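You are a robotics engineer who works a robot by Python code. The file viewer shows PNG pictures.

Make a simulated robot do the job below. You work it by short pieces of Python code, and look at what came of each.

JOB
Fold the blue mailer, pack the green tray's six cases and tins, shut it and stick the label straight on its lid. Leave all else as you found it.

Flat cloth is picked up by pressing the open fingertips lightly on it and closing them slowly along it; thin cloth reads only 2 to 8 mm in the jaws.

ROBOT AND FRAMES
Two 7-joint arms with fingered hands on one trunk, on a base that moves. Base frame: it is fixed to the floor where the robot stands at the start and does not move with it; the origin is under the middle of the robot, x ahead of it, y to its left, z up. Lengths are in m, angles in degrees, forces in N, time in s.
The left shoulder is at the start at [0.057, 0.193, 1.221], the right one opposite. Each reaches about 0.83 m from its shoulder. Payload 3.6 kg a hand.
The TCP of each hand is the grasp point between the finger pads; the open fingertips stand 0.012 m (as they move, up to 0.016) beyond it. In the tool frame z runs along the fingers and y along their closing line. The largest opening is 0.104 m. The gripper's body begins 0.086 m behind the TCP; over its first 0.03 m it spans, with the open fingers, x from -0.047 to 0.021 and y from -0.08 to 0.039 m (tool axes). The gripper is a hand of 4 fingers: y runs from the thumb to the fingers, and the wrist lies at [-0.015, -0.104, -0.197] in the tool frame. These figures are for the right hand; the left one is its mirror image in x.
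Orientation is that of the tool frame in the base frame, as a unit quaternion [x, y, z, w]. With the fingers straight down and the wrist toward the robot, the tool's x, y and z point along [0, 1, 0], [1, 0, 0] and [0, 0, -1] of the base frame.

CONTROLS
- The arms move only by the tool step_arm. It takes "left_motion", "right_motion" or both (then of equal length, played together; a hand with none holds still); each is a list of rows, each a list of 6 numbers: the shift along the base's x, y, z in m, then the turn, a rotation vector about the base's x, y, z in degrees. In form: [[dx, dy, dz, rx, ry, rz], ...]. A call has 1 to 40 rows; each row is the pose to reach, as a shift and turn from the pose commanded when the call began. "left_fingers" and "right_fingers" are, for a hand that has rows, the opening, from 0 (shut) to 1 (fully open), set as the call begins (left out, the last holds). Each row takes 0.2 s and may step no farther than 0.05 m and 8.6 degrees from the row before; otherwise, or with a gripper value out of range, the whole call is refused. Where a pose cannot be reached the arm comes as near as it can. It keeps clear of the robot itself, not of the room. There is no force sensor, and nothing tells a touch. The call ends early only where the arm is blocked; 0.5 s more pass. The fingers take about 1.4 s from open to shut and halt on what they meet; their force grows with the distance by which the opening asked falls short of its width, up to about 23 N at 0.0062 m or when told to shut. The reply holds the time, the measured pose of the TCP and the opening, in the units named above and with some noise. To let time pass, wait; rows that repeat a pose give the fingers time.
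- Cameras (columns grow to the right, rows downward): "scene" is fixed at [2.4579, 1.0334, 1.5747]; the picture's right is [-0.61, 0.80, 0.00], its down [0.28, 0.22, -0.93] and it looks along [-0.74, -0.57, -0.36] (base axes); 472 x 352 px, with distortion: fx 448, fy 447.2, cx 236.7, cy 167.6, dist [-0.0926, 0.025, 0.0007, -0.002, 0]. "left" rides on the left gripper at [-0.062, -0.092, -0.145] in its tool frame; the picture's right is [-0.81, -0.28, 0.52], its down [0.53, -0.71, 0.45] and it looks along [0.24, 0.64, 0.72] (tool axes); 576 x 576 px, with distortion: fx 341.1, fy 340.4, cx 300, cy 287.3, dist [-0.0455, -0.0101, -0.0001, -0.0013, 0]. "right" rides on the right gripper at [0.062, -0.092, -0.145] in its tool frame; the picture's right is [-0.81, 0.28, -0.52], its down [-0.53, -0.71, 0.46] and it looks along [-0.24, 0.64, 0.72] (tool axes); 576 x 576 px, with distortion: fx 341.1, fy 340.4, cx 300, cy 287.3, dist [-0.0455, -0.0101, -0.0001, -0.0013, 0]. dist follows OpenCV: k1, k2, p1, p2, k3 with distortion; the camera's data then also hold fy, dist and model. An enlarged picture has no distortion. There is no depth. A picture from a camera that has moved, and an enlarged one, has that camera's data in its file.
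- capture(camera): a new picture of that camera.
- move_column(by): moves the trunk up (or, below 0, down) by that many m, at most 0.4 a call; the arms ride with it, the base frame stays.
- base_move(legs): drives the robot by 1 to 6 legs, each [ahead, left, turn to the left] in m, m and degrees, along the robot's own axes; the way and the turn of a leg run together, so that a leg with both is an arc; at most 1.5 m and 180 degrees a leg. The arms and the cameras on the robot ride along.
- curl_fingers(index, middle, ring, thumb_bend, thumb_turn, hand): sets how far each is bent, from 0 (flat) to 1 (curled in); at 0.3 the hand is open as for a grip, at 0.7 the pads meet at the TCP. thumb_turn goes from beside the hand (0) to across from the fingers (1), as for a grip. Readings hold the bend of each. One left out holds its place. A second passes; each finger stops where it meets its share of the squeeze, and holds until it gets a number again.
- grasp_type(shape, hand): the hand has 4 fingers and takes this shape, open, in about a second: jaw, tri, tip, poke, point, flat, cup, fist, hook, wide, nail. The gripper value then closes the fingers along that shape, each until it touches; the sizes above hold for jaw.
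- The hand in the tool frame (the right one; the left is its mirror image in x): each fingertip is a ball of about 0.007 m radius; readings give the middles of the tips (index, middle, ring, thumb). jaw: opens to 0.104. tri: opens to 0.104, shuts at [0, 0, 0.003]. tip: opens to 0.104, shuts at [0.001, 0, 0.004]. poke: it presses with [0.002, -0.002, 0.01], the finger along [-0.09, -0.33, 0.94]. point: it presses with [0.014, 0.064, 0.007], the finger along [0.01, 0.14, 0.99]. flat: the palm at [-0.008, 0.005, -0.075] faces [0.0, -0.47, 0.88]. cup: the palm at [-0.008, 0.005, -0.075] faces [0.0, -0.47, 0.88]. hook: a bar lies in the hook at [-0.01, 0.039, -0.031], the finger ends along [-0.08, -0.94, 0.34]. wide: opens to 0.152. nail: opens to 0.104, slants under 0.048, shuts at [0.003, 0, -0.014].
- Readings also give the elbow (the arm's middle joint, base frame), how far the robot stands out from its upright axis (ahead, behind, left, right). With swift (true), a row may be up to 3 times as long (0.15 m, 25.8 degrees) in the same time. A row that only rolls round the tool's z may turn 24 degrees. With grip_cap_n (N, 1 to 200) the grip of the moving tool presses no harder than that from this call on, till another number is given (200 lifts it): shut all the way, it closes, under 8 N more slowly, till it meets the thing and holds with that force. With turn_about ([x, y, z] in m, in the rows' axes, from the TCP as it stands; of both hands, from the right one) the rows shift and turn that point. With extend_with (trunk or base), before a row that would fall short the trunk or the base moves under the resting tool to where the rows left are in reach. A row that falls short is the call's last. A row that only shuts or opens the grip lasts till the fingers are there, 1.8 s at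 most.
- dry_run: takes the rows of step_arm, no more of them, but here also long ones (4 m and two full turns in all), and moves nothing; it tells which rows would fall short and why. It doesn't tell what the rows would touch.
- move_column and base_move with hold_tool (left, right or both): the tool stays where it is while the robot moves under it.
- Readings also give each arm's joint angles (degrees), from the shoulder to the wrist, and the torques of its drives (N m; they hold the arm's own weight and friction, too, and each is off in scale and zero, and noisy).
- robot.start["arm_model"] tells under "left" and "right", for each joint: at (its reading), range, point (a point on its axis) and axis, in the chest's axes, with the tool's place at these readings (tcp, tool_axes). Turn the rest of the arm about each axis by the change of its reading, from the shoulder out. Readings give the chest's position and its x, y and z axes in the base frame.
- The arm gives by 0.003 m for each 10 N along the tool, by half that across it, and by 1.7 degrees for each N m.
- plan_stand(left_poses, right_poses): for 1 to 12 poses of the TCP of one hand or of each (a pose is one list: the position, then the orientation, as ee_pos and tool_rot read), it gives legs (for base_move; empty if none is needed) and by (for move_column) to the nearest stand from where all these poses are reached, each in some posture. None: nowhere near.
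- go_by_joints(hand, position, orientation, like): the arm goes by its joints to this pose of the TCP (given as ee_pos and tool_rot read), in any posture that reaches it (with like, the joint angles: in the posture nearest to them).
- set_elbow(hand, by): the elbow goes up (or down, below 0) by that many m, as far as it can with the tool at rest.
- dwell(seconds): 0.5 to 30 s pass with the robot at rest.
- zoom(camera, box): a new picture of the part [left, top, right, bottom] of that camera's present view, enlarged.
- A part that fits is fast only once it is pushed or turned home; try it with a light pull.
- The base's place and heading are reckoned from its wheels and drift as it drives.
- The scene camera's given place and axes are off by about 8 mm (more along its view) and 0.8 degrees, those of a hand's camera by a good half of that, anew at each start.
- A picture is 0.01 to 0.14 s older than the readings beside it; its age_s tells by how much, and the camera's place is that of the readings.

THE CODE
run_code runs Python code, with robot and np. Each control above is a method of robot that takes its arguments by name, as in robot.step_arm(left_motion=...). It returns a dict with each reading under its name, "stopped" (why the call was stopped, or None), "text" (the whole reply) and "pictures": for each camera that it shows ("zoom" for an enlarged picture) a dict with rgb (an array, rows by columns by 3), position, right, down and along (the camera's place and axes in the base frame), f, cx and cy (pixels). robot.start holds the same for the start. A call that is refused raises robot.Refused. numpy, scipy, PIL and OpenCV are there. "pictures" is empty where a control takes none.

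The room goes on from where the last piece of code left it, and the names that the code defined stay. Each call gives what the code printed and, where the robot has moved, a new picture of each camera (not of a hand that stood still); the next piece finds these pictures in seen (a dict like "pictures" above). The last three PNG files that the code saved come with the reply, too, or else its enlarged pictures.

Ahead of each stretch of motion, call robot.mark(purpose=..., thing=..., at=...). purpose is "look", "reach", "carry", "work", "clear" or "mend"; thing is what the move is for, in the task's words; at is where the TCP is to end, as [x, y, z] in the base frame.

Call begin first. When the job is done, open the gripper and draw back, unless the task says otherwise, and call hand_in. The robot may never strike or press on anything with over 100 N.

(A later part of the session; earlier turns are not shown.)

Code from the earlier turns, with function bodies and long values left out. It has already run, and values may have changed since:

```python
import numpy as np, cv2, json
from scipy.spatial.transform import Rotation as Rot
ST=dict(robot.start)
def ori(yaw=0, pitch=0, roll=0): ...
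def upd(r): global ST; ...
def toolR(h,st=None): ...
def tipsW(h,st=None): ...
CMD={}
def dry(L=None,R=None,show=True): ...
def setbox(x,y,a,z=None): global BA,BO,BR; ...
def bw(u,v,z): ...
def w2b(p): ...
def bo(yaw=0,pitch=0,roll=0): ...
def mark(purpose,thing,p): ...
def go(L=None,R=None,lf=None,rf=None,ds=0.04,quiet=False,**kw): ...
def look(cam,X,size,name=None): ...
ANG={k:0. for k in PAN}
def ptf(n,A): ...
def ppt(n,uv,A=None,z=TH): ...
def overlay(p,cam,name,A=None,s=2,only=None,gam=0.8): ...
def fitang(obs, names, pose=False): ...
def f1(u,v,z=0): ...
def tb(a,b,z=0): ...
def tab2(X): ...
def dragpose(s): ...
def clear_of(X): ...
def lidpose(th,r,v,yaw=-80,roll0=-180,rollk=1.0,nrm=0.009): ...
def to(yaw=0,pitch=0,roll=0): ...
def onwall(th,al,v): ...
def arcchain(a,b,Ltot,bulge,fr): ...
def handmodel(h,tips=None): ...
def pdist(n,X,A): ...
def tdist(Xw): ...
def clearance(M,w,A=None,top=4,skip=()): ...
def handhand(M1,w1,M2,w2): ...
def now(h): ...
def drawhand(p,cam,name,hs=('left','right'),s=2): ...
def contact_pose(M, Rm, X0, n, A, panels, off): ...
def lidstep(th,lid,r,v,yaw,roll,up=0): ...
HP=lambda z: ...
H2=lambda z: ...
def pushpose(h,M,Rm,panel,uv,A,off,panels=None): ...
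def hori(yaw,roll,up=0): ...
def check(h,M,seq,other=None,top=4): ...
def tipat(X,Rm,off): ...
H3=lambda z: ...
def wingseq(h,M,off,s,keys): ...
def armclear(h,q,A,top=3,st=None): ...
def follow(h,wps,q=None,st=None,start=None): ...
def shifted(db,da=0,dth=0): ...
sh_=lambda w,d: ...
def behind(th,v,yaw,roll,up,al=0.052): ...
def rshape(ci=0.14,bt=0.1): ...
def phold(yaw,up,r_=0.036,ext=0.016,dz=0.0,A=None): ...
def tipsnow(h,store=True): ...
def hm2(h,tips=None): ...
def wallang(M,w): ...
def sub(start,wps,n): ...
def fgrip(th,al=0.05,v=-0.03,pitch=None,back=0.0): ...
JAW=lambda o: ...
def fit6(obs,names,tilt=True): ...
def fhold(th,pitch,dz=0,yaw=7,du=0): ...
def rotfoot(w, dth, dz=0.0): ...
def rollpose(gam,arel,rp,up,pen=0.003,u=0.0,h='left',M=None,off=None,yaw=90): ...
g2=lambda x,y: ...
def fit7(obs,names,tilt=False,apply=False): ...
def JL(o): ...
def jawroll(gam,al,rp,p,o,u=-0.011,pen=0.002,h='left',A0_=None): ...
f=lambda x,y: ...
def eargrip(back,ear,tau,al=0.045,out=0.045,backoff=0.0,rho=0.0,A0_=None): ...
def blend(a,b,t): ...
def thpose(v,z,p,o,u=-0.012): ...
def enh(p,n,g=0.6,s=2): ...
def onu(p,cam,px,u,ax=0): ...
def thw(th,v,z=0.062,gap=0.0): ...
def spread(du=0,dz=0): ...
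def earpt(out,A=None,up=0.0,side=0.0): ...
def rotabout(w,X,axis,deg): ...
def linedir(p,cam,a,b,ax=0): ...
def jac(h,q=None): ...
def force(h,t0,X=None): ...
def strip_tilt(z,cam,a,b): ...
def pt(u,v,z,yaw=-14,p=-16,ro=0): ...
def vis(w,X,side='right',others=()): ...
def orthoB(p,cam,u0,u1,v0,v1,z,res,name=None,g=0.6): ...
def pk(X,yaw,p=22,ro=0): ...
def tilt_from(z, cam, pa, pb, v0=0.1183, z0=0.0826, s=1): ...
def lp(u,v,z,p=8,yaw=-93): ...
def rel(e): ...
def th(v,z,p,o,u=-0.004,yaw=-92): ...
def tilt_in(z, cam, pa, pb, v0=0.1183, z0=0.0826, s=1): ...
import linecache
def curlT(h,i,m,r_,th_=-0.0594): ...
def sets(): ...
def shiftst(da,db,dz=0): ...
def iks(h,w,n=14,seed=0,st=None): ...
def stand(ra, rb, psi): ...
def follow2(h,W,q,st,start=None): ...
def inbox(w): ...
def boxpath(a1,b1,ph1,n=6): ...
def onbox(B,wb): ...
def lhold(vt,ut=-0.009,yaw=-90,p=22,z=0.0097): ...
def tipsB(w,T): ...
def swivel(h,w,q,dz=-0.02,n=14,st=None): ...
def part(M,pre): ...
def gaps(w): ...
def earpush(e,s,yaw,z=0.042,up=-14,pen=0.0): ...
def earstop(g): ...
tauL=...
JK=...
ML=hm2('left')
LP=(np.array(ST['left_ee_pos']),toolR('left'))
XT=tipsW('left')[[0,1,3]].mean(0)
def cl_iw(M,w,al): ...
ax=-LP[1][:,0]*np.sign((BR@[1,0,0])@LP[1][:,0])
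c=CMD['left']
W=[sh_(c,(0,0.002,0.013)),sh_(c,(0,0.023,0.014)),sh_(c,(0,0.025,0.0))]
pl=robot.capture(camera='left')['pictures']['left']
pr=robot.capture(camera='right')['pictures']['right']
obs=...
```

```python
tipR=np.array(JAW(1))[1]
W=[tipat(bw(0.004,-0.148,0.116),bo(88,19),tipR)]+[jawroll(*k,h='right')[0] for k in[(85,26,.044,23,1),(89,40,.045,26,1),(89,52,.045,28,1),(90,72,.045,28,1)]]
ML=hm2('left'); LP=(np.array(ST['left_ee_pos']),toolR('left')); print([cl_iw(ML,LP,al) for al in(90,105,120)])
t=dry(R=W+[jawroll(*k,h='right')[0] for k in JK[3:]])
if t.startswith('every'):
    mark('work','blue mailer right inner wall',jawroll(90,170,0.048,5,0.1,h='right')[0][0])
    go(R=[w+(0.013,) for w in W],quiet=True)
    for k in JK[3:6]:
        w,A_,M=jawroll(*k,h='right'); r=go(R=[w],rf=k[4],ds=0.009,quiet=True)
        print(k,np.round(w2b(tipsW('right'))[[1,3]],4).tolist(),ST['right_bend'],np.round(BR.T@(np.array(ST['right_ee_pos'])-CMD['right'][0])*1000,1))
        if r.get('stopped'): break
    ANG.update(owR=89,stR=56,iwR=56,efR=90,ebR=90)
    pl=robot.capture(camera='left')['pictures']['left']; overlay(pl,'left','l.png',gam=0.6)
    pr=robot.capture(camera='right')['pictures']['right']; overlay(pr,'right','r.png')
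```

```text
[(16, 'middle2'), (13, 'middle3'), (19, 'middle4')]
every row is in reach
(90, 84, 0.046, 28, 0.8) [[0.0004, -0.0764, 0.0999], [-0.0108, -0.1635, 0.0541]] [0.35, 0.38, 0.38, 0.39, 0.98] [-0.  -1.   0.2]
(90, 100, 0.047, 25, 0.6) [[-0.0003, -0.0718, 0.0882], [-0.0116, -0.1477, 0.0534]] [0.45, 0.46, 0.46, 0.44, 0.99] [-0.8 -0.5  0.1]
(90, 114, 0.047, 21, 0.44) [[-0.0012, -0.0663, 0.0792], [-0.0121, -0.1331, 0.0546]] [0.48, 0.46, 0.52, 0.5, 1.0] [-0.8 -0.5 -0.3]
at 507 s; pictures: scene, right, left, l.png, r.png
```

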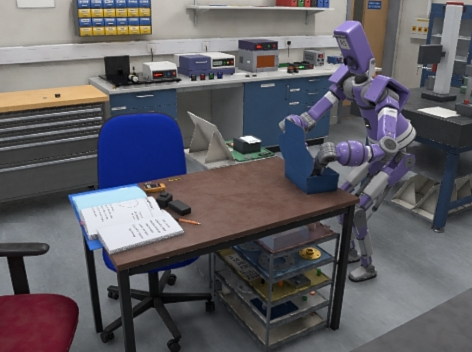

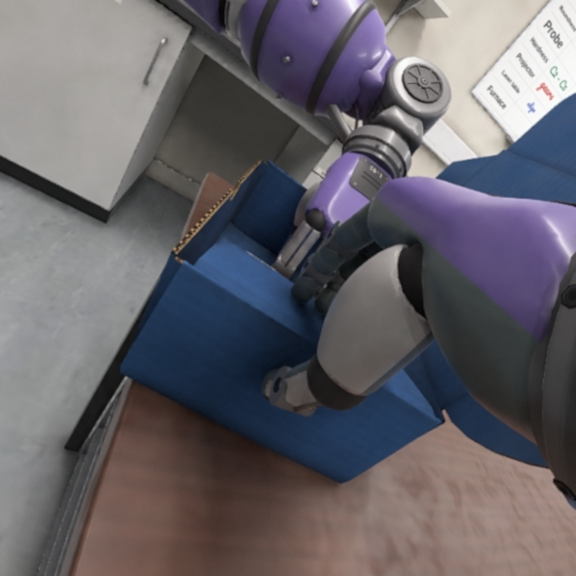

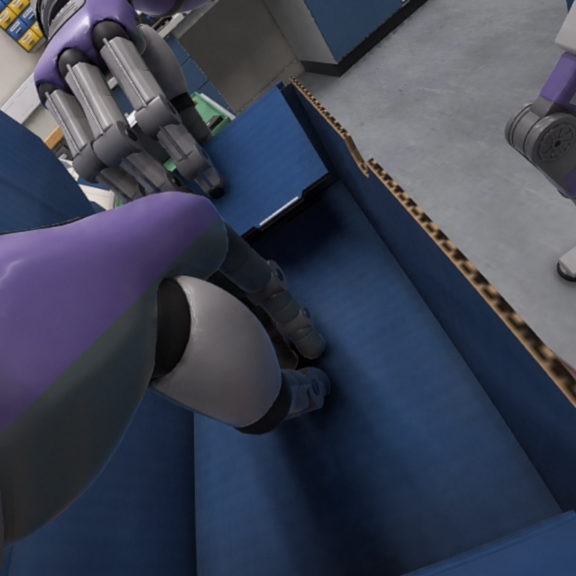

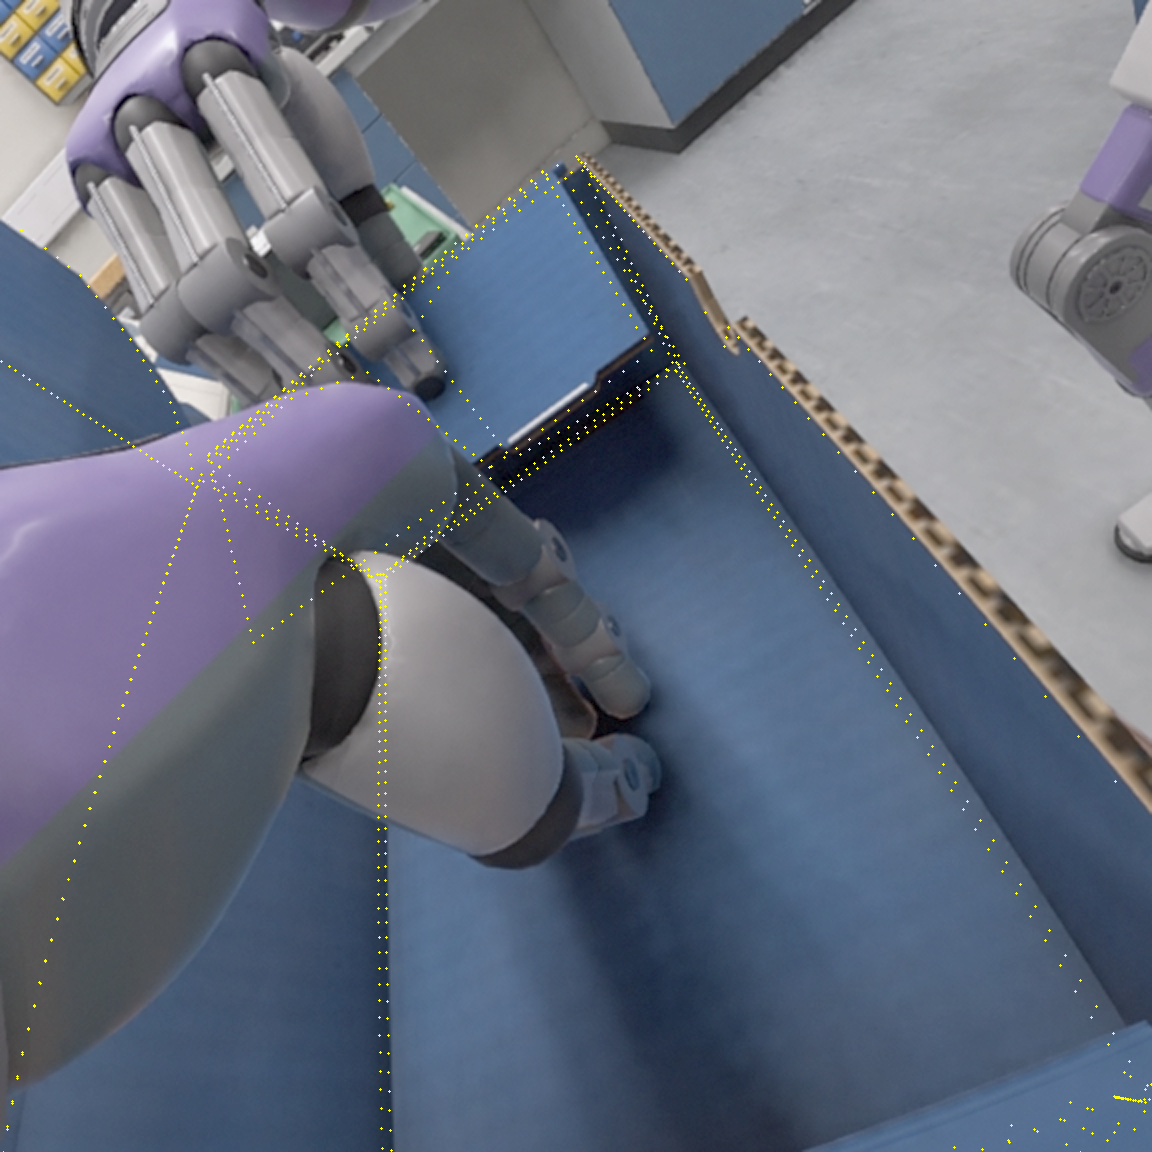

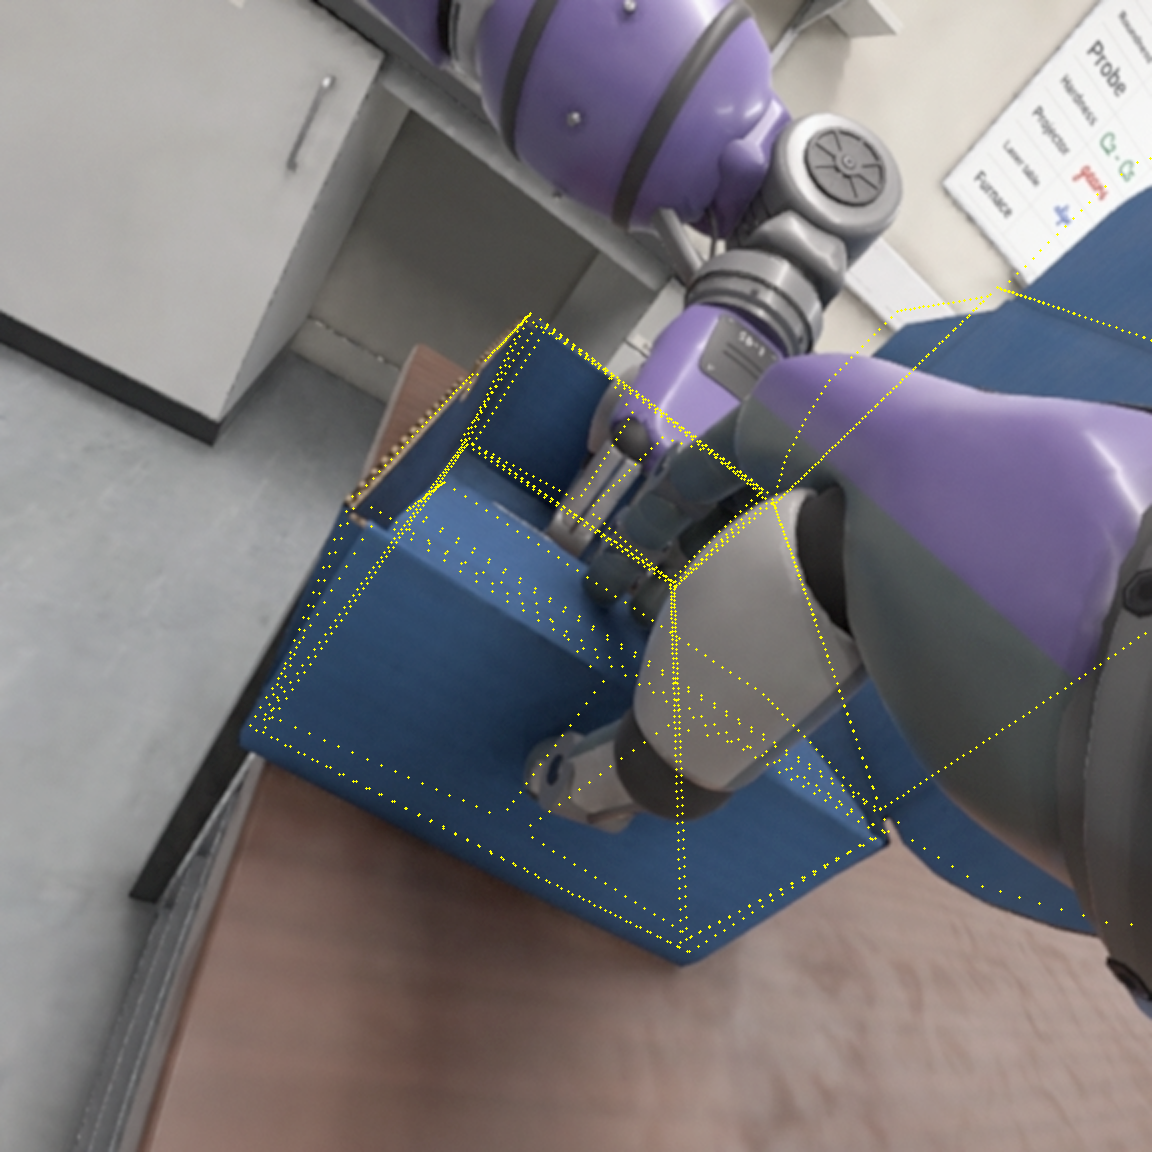

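```python
obs=[(pr,'right','owR',(-0.078,-0.1183,0),f(240,742)),(pr,'right','owR',(0.078,-0.1183,0),f(683,966)),(pr,'right','owR',(0.078,-0.2005,0),f(889,842)),(pr,'right','iwR',(-0.0712,-0.2857,0),f(444,477)),(pl,'left','iwR',(-0.0712,-0.2857,0),f(651,335)),(pr,'right','front',(-0.1577,-0.1153),f(348,505)),(pl,'left','front',(-0.1577,-0.1153),f(586,158)),(pr,'right','front',(-0.1577,0.1153),f(529,320))]
fit7(obs,['owR','aR','front'],apply=True)
ks=[k for k in range(160,182) if 'go(' in ''.join(linecache.getlines('code%d'%k))]
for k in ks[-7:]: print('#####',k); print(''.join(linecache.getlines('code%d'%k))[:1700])
```

```text
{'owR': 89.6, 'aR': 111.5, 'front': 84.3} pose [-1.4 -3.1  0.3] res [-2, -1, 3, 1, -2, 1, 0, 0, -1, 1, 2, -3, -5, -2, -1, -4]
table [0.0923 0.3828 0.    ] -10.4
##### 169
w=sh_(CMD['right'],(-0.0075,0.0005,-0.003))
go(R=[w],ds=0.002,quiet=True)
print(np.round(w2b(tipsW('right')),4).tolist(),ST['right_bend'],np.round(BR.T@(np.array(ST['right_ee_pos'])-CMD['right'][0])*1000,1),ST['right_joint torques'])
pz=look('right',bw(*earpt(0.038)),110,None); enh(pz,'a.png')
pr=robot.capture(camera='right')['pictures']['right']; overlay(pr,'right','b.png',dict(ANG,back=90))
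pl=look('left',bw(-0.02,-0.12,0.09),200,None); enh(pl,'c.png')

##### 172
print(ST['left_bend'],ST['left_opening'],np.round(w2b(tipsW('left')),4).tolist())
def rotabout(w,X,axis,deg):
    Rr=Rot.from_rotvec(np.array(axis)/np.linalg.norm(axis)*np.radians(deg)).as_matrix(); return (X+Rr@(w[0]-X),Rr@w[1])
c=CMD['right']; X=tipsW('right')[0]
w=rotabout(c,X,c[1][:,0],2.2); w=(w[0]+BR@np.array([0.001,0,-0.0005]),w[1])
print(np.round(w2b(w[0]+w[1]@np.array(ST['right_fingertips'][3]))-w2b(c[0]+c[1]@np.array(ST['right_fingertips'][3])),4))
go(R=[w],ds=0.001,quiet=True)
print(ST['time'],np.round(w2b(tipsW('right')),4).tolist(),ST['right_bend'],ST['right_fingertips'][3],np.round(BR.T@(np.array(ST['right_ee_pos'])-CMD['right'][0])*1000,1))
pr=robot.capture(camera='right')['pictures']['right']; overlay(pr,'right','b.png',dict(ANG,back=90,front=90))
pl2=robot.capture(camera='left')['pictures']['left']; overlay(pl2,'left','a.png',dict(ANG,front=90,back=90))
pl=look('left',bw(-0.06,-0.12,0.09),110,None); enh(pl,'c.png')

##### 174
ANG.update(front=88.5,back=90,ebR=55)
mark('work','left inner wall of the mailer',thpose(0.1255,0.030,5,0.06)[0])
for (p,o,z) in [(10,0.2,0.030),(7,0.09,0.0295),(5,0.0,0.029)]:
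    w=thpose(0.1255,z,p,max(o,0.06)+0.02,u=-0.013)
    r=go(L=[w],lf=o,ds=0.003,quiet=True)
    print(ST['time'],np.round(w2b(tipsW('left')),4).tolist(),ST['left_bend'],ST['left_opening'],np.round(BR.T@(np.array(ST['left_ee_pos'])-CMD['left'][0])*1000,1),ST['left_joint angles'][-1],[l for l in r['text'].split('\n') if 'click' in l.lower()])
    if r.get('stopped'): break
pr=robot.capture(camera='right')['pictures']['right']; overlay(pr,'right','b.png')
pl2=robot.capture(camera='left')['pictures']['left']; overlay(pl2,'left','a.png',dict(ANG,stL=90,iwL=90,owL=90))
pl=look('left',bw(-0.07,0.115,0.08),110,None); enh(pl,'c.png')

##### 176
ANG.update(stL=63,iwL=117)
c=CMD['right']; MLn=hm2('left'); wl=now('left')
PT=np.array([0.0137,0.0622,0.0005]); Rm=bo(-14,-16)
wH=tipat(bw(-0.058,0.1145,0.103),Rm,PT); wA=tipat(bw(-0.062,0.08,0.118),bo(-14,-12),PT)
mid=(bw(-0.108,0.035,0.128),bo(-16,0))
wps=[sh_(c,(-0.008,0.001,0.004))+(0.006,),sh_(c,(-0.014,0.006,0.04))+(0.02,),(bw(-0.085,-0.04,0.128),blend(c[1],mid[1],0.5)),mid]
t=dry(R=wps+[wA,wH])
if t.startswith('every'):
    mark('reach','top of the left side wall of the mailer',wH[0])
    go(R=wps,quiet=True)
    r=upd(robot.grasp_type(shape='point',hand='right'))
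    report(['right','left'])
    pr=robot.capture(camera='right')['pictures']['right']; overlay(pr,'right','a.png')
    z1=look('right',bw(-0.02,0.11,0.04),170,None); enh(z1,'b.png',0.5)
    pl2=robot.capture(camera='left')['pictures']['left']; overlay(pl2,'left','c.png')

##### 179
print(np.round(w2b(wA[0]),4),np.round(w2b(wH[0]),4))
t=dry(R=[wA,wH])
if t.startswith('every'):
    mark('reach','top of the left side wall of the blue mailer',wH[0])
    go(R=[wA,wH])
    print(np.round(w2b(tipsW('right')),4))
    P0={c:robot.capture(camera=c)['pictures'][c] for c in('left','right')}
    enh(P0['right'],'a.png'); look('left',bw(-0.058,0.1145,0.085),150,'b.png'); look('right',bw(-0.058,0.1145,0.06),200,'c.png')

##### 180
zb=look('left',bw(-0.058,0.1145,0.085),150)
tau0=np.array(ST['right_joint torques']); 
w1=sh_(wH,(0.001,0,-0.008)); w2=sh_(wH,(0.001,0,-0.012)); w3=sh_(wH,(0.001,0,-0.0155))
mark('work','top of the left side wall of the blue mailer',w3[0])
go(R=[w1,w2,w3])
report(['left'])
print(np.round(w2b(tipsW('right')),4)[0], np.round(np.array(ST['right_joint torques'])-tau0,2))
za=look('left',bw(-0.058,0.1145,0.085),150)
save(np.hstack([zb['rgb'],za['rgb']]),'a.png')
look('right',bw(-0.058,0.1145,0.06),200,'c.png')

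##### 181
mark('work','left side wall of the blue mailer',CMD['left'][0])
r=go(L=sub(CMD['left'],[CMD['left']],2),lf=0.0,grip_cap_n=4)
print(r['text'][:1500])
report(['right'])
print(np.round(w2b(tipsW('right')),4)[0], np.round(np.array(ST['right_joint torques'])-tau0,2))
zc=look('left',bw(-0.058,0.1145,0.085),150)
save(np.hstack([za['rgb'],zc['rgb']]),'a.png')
at 507 s; pictures: none, as the robot has not moved
```

```python
ANG.update(lid=0,back=84.5)
def thR(v,z,p,o,u=0.0,yaw=88): return tipat(bw(u,v,z),bo(yaw,p),np.array(JAW(o))[3])
def jr(gam,al,rp,p,o,u,yaw):
    w,A,M=jawroll(gam,al,rp,p,o,u=u,h='right'); X=w[0]+w[1]@np.array(JAW(o))[1]; return rotabout(w,X,[0,0,1],yaw-90),A,M
RK=[(jr(90,130,.049,15,.36,0.002,89),0.36),(jr(90,146,.052,11,.27,0.014,88),0.27)]
for (w,A,M),o in RK: print(tipsB(w,np.array(JAW(o))),clearance(M,w,A,5))
AL=dict(ANG,owR=90,stR=68,iwR=110)
for z,p,o in[(0.032,10,0.2),(0.029,7,0.09)]:
    w=thR(-0.127,z,p,o,u=0.022); M=hm2('right',JAW(o)); print(tipsB(w,np.array(JAW(o))),clearance(M,w,AL,7))
RPIN=w; MRP=M
TLm=np.array(JL(0.1))[:2].mean(0)
def lpress(u,v,z,p=25,yaw=-86): return tipat(bw(u,v,z),bo(yaw,p),TLm)
for u,p,yaw in[(-0.035,25,-86),(-0.042,25,-88),(-0.042,18,-88),(-0.042,30,-88)]:
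    w=lpress(u,-0.1135,0.094,p,yaw); M=hm2('left',JL(0.1)); q=follow('left',[w])[0][0]
    print(u,p,yaw,tipsB(w,np.array(JL(0.1))),clearance(M,w,AL,4),handhand(M,w,MRP,RPIN),np.round(q),armclear('left',q,AL,1)[0])
q=follow('right',[RPIN])[0][0]; print(np.round(q),armclear('right',q,AL,2))
```

```text
[[-0.004, -0.076, 0.064], [0.013, -0.076, 0.064], [0.03, -0.076, 0.068], [0.001, -0.126, 0.051]] [(-2.0, 'iwR', 'middleT'), (-0.4, 'owR', 'thumbT'), (4.6, 'ebR', 'thumbT'), (6.1, 'efR', 'thumbT'), (19.9, 'stR', 'thumb6')]
[[0.008, -0.081, 0.052], [0.025, -0.081, 0.051], [0.042, -0.082, 0.055], [0.013, -0.123, 0.044]] [(-3.4, 'owR', 'thumbT'), (-2.0, 'iwR', 'middleT'), (-0.4, 'ebR', 'thumbT'), (13.6, 'efR', 'thumbT'), (16.5, 'stR', 'thumb2')]
[[0.017, -0.091, 0.038], [0.034, -0.092, 0.037], [0.051, -0.092, 0.041], [0.022, -0.127, 0.032]] [(0.2, 'owR', 'thumbT'), (3.2, 'ebR', 'thumbT'), (7.9, 'iwR', 'thumbT'), (15.7, 'dfR', 'ringw'), (16.8, 'lid', 'palm'), (16.8, 'stR', 'thumb2'), (18.3, 'back', 'ring7')]
[[0.017, -0.103, 0.031], [0.034, -0.103, 0.031], [0.051, -0.103, 0.035], [0.022, -0.127, 0.029]] [(-1.1, 'iwR', 'middleT'), (0.2, 'owR', 'thumbT'), (3.2, 'ebR', 'thumbT'), (14.6, 'stR', 'palm'), (15.4, 'dfR', 'ringw'), (16.3, 'lid', 'palm'), (18.0, 'back', 'ring7')]
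-0.035 25 -86 [[-0.043, -0.114, 0.094], [-0.027, -0.113, 0.094], [-0.01, -0.111, 0.098], [-0.039, -0.09, 0.084]] [(-0.7, 'stR', 'middleT'), (0.7, 'iwR', 'middleT'), (3.8, 'owR', 'middleT'), (5.3, 'efR', 'indexT')] (-1, 'ring5', 'palm') [ 51.  42. -15.  99. -77.  78. 116.] [(77, 'front', 6)]
-0.042 25 -88 [[-0.05, -0.114, 0.094], [-0.034, -0.113, 0.094], [-0.017, -0.112, 0.098], [-0.045, -0.09, 0.084]] [(-0.7, 'stR', 'middleT'), (0.7, 'iwR', 'middleT'), (3.7, 'owR', 'middleT'), (4.9, 'efR', 'middleT')] (7, 'ring5', 'palm') [ 51.  43. -15.  99. -76.  79. 115.] [(77, 'front', 6)]
-0.042 18 -88 [[-0.05, -0.114, 0.094], [-0.034, -0.113, 0.094], [-0.017, -0.112, 0.098], [-0.045, -0.089, 0.087]] [(-0.7, 'stR', 'middleT'), (0.7, 'iwR', 'middleT'), (3.7, 'owR', 'middleT'), (4.9, 'efR', 'middleT')] (7, 'ring5', 'palm') [ 55.  44. -18. 103. -82.  80. 121.] [(83, 'lid', 9)]
-0.042 30 -88 [[-0.05, -0.114, 0.094], [-0.034, -0.113, 0.094], [-0.017, -0.112, 0.098], [-0.045, -0.091, 0.082]] [(-0.7, 'stR', 'middleT'), (0.7, 'iwR', 'middleT'), (3.7, 'owR', 'middleT'), (4.9, 'efR', 'middleT')] (7, 'ring5', 'palm') [ 49.  41. -13.  97. -73.  79. 110.] [(64, 'front', 7)]
[  82.    3.  -54.   69. -109.   67.  134.] ([(39, 'dfR', 9), (99, 'lid', 9)], array([-0.18 , -0.437,  0.191]), array([ 0.033, -0.243,  0.217]))
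at 507 s; pictures: none, as the robot has not moved
```

```python
S=[(RK[0][0][0],0.36),(sh_(RK[1][0][0],(0,-0.002,0)),0.27),(thR(-0.127,0.033,10,0.18,u=0.021),0.18),(thR(-0.127,0.029,7,0.08,u=0.022),0.08)]
tauR=np.array(ST['right_joint torques'])
for w,o in S:
    r=go(R=[w],rf=o,ds=0.007,quiet=True)
    print(o,np.round(w2b(tipsW('right'))[[0,1,3]],4).tolist(),ST['right_bend'],np.round(BR.T@(np.array(ST['right_ee_pos'])-CMD['right'][0])*1000,1),force('left',tauL,tipsW('left')[3]))
    if r.get('stopped'): break
ANG.update(owR=90,stR=70,iwR=102)
pl=robot.capture(camera='left')['pictures']['left']; overlay(pl,'left','l.png',gam=0.6)
pr=robot.capture(camera='right')['pictures']['right']; overlay(pr,'right','r.png')
```

```text
0.36 [[-0.0055, -0.0756, 0.066], [0.0122, -0.0736, 0.0661], [-0.0019, -0.1265, 0.054]] [0.54, 0.52, 0.55, 0.55, 1.0] [-1.2 -2.1  1.3] [  0.7   4.3 -17.4]
0.27 [[0.0078, -0.0805, 0.0513], [0.025, -0.0792, 0.0519], [0.011, -0.1254, 0.0434]] [0.57, 0.56, 0.56, 0.57, 1.0] [-0.4 -0.2 -1.1] [  1.3   3.6 -17.8]
0.18 [[0.0125, -0.0901, 0.0446], [0.0302, -0.0891, 0.0455], [0.0162, -0.1204, 0.042]] [0.63, 0.62, 0.61, 0.62, 1.0] [-2.7  2.1  5.8] [ -1.2   2.3 -17.6]
0.08 [[0.0125, -0.0929, 0.0434], [0.0304, -0.0917, 0.0444], [0.0163, -0.1205, 0.0434]] [0.62, 0.62, 0.61, 0.63, 1.0] [-3.2  4.3 10.9] [ -1.5   1.2 -17.7]
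at 511 s; pictures: scene, right, l.png, r.png
```

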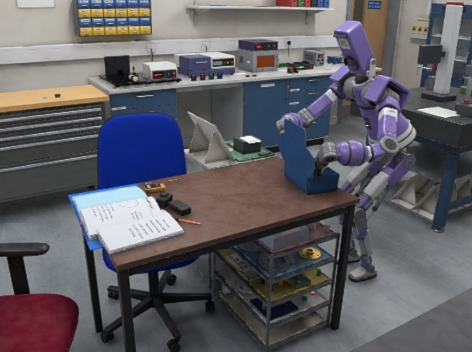

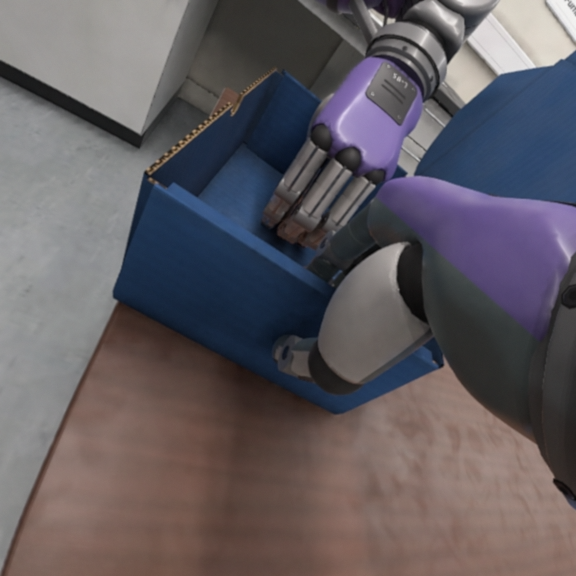

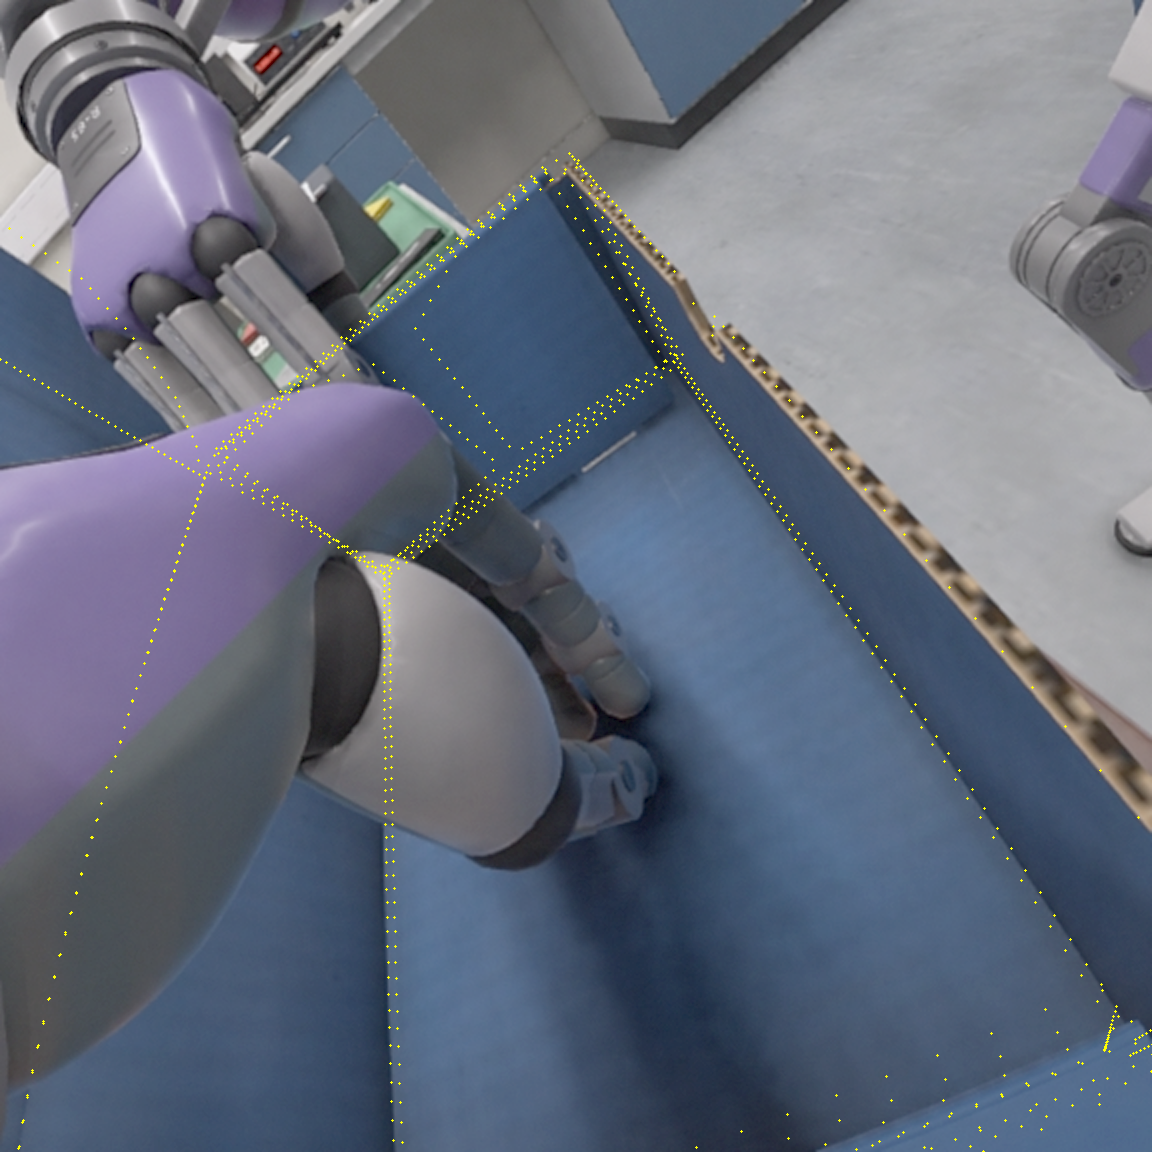

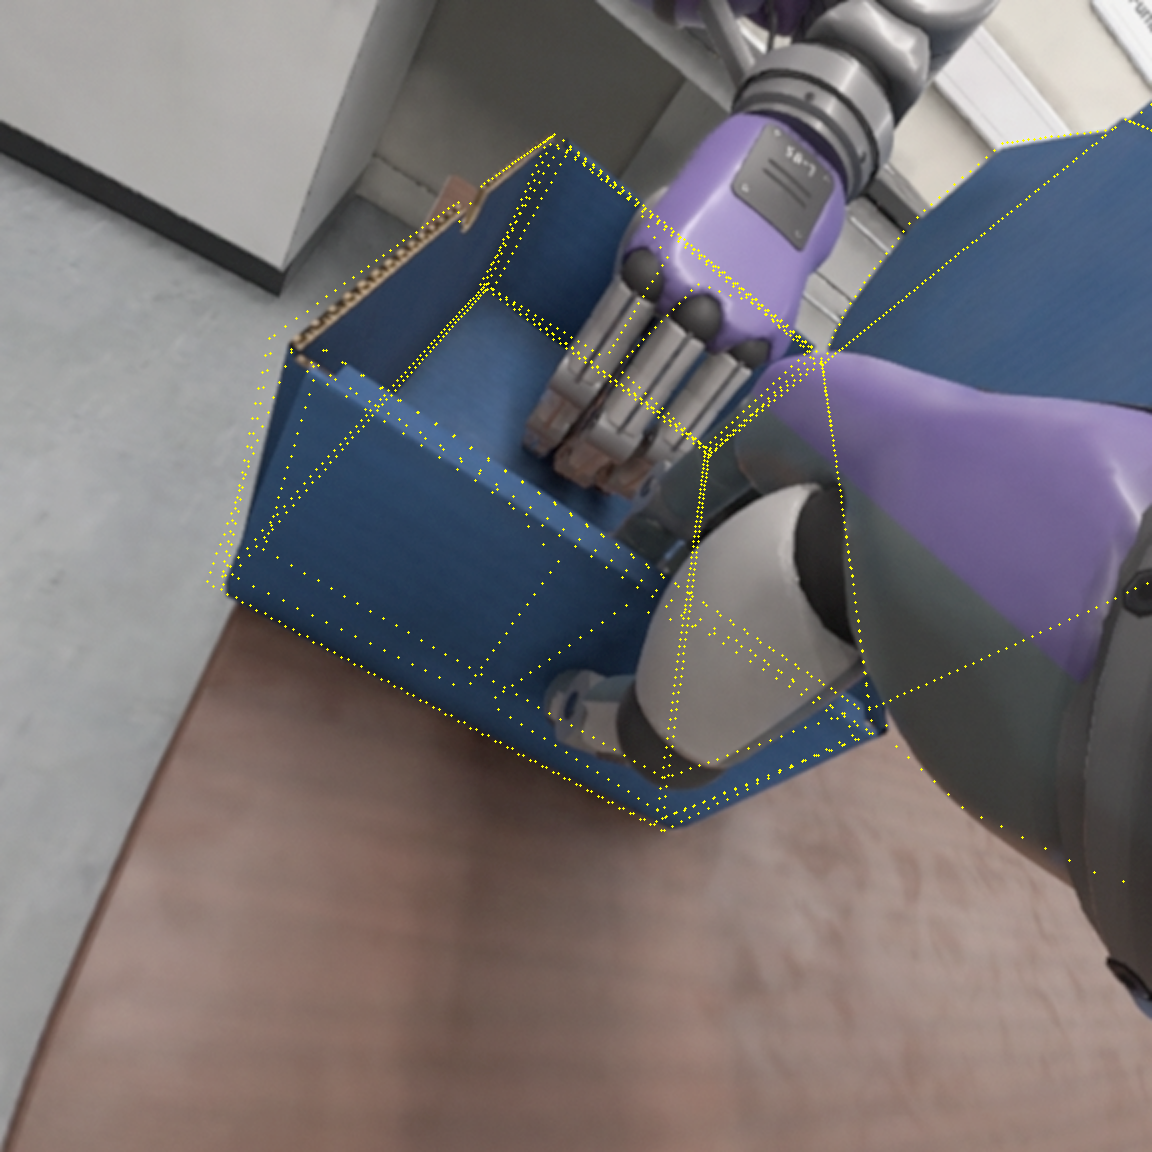

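```python
w=thR(-0.127,0.046,7,0.12,u=0.019)
r=go(R=[w+(0.004,)],rf=0.1,quiet=True)
print(np.round(w2b(tipsW('right'))[[0,1,3]],4).tolist(),ST['right_bend'],ST['right_opening'],np.round(BR.T@(np.array(ST['right_ee_pos'])-CMD['right'][0])*1000,1),force('left',tauL,tipsW('left')[3]))
pl=robot.capture(camera='left')['pictures']['left']; overlay(pl,'left','l.png',gam=0.6)
pr=robot.capture(camera='right')['pictures']['right']; overlay(pr,'right','r.png')
```

```text
[[0.0136, -0.0944, 0.0459], [0.0303, -0.0946, 0.0468], [0.0171, -0.1219, 0.0458]] [0.62, 0.62, 0.61, 0.65, 1.0] 0.018 [-0.3  1.2 -3. ] [ -2.2  -0.  -18.5]
at 513 s; pictures: scene, right, l.png, r.png
```

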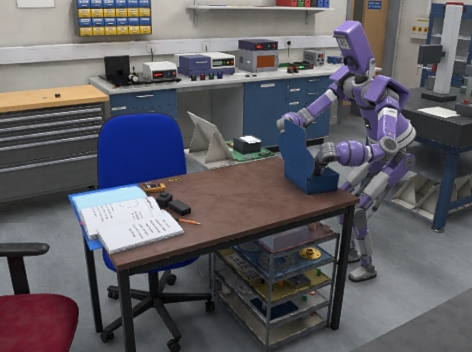

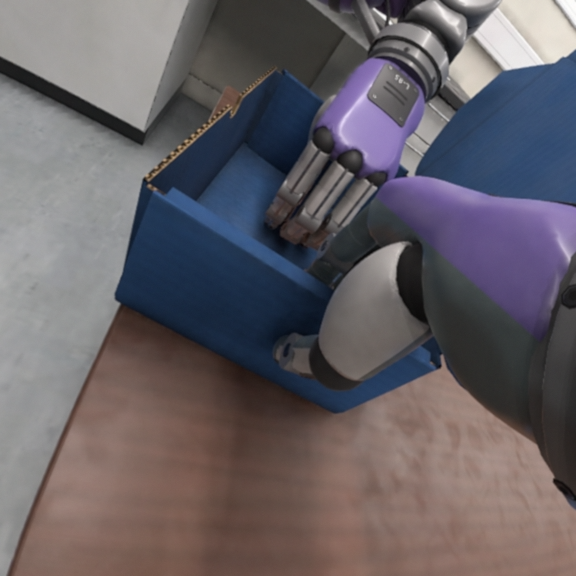

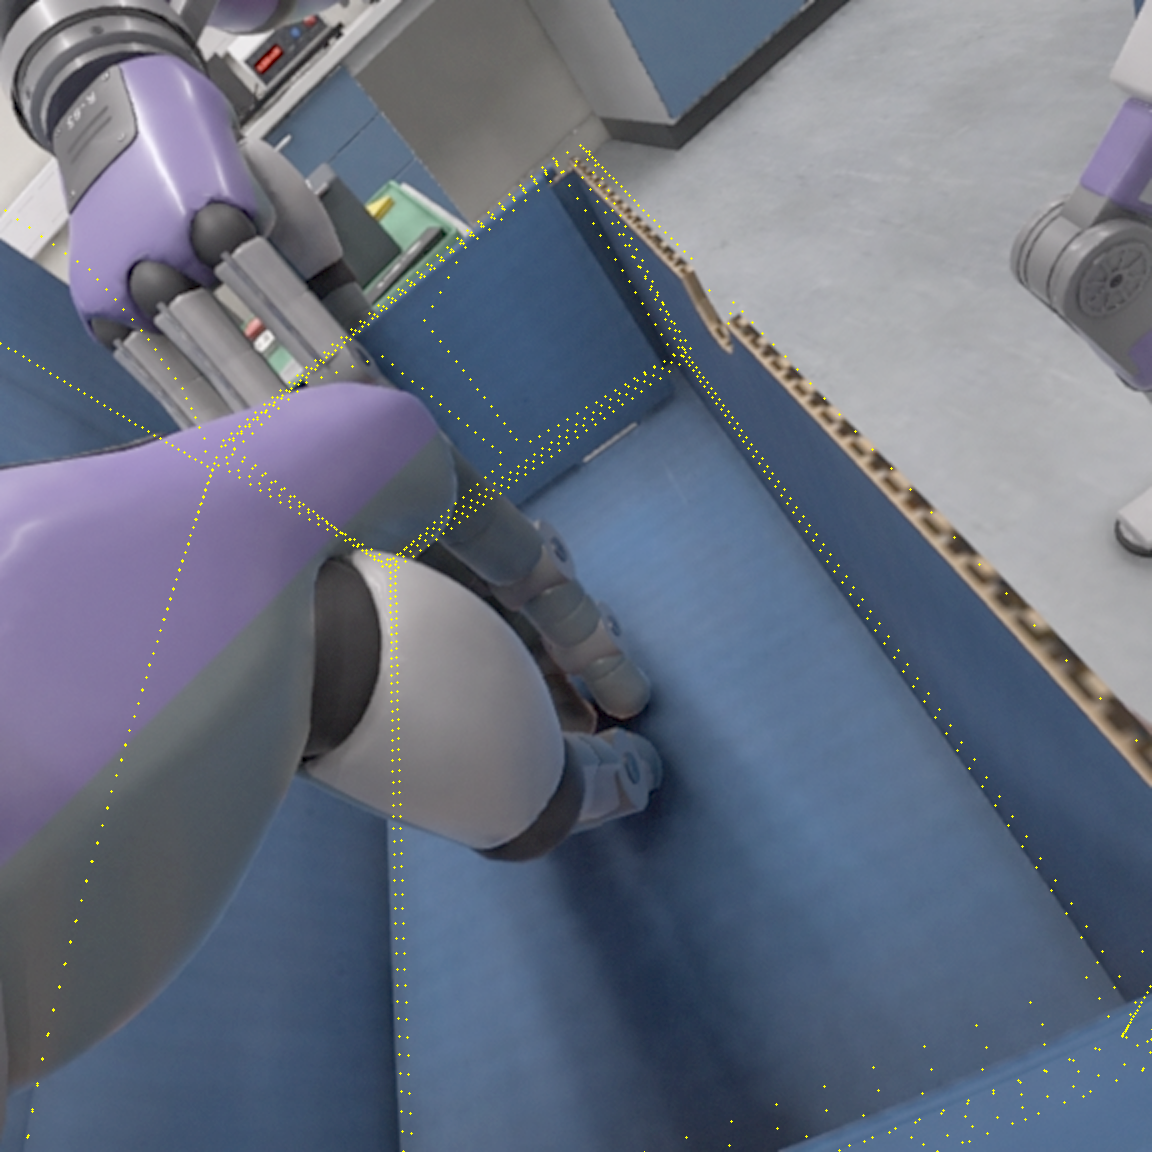

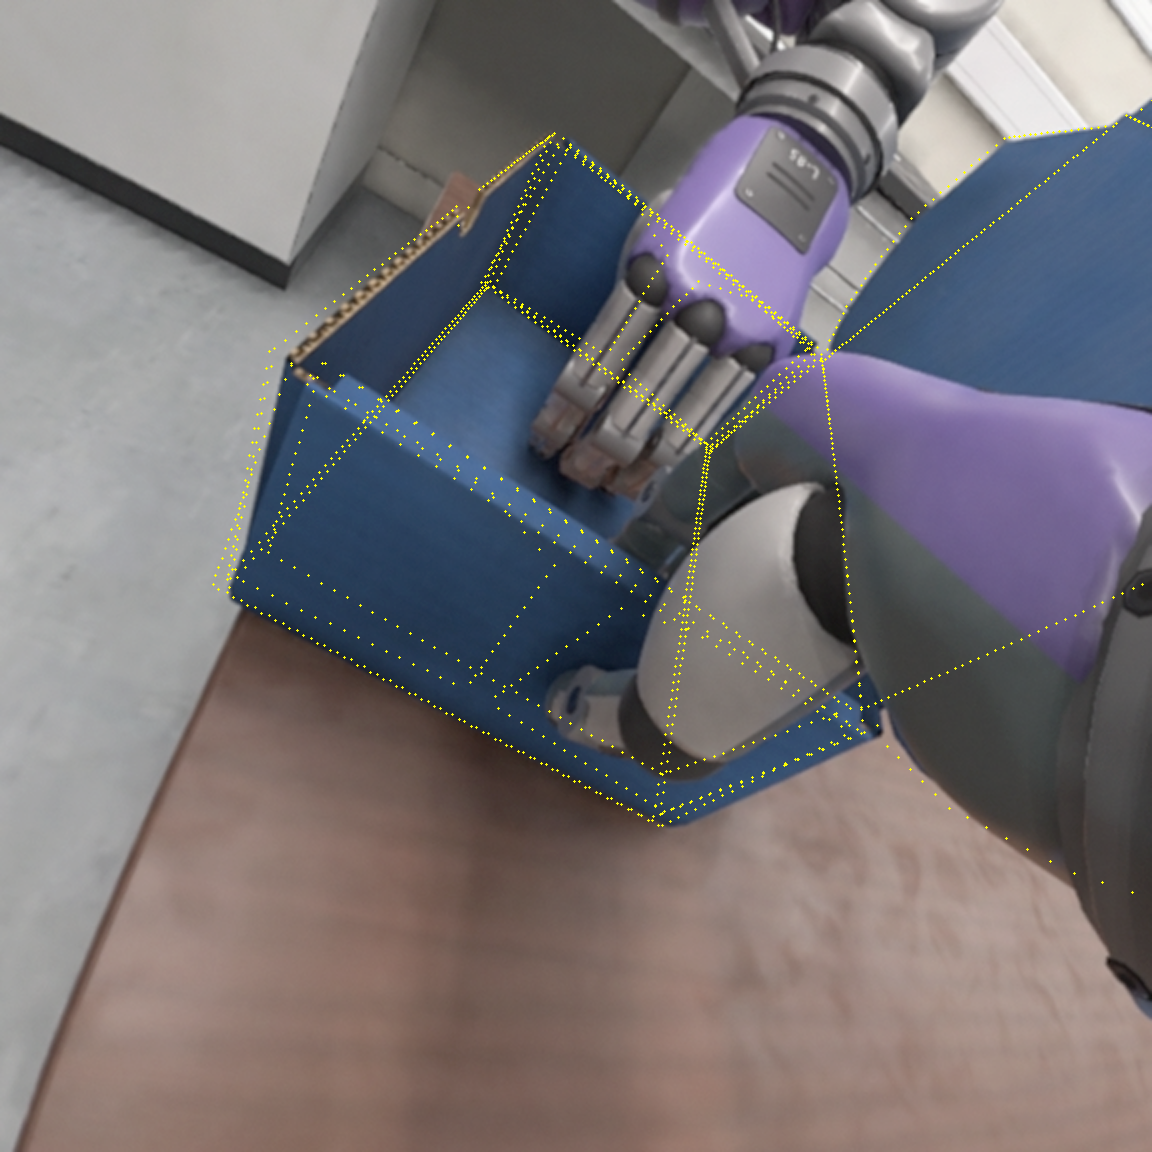

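```python
za=look('right',bw(-0.072,-0.113,0.08),70); enh(za,'a.png',0.5)
zb=look('left',bw(-0.06,-0.105,0.04),170); enh(zb,'b.png',0.45)
print(za['rgb'].shape,zb['rgb'].shape); print(ST['right_joint torques'],tauR,force('right',tauR))
```

```text
(576, 576, 3) (576, 576, 3)
[20.31, -0.49, 6.67, 4.03, -0.4, -0.49, 0.03] [14.55 -1.92  3.83  4.73  0.19 -0.35  0.01] [ 5.9 -3.4  6.6]
at 513 s; pictures: a.png, b.png
```

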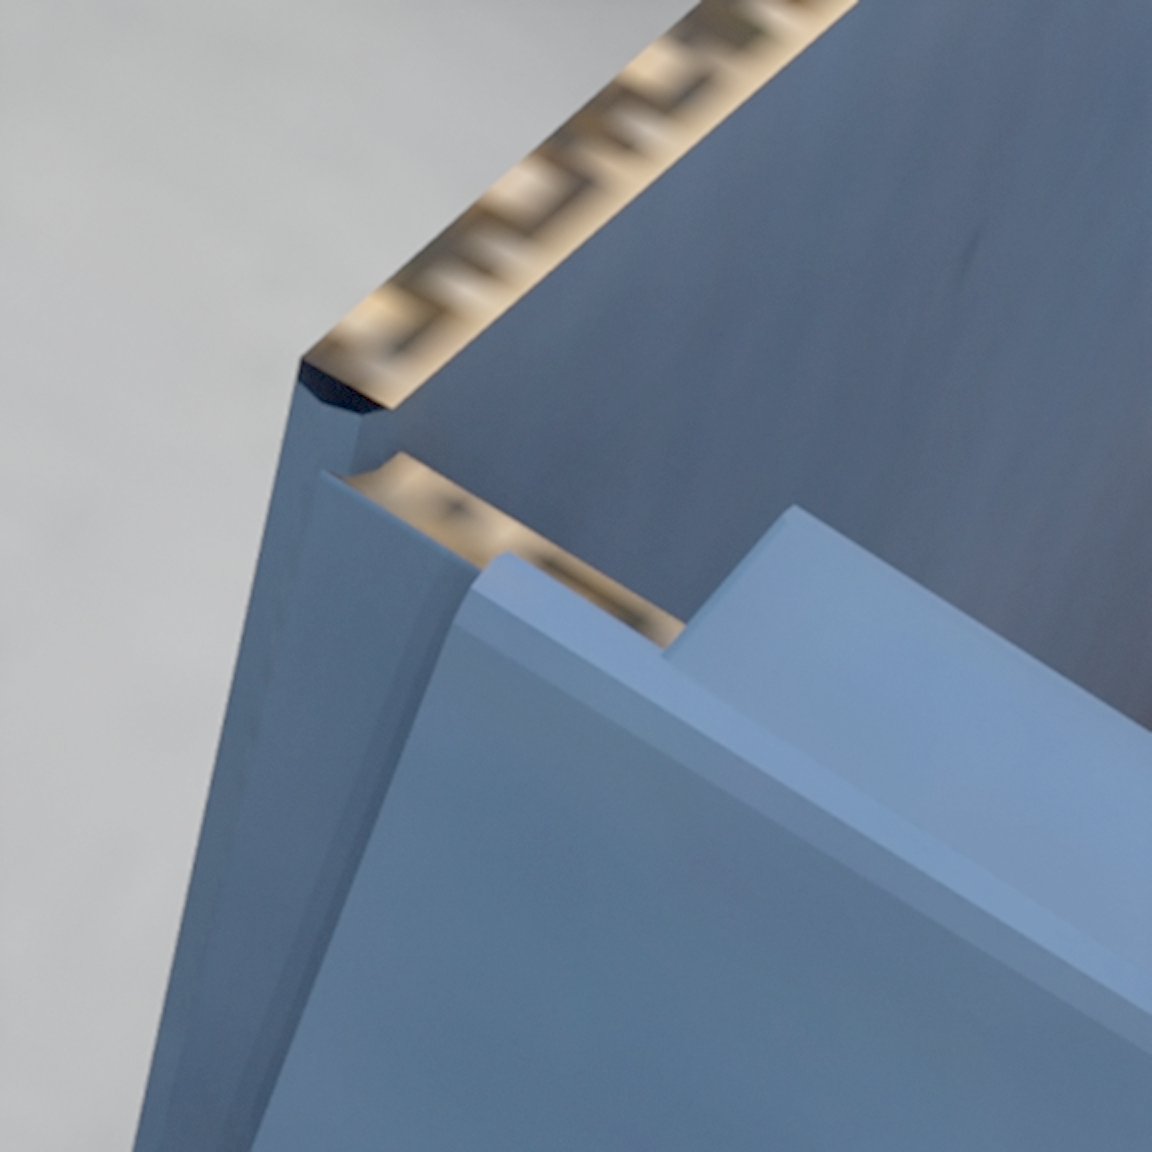

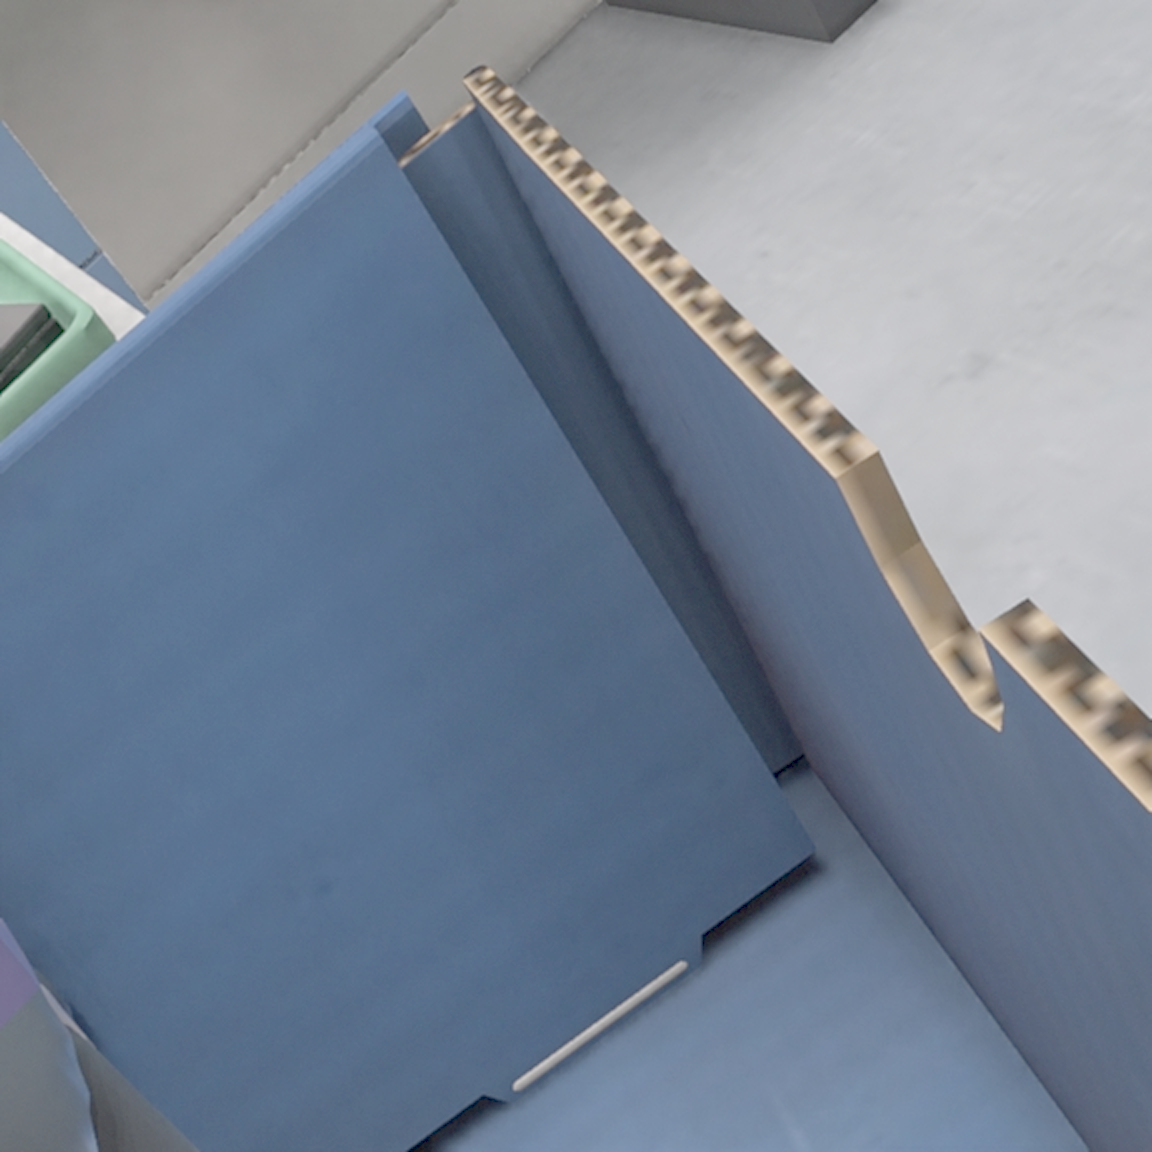

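```python
XT=tipsW('right')[3]; c=CMD['right']
w=rotabout(c,XT,BR@np.array([1,0,0]),7); w=sh_(w,(0,0,-0.002)); print(np.round(np.degrees(Rot.from_matrix(BR.T@w[1]@ori(88,14).T).as_rotvec()),1))
r=go(R=sub(c,[w],4),rf=0.0,grip_cap_n=10,quiet=True)
print(np.round(w2b(tipsW('right'))[[0,1,3]],4).tolist(),ST['right_bend'],ST['right_opening'],np.round(BR.T@(np.array(ST['right_ee_pos'])-CMD['right'][0])*1000,1),force('left',tauL,tipsW('left')[3]))
zb=look('left',bw(-0.06,-0.105,0.04),170); enh(zb,'b.png',0.45)
za=look('right',bw(-0.072,-0.113,0.08),70); enh(za,'a.png',0.5)
```

```text
[0.  0.2 0. ]
[[0.0128, -0.0959, 0.0469], [0.0301, -0.0956, 0.0477], [0.016, -0.1233, 0.0439]] [0.62, 0.61, 0.61, 0.62, 1.0] 0.0186 [-1.3  0.2 -2.9] [ -1.4   0.8 -19.3]
at 514 s; pictures: scene, right, b.png, a.png
```

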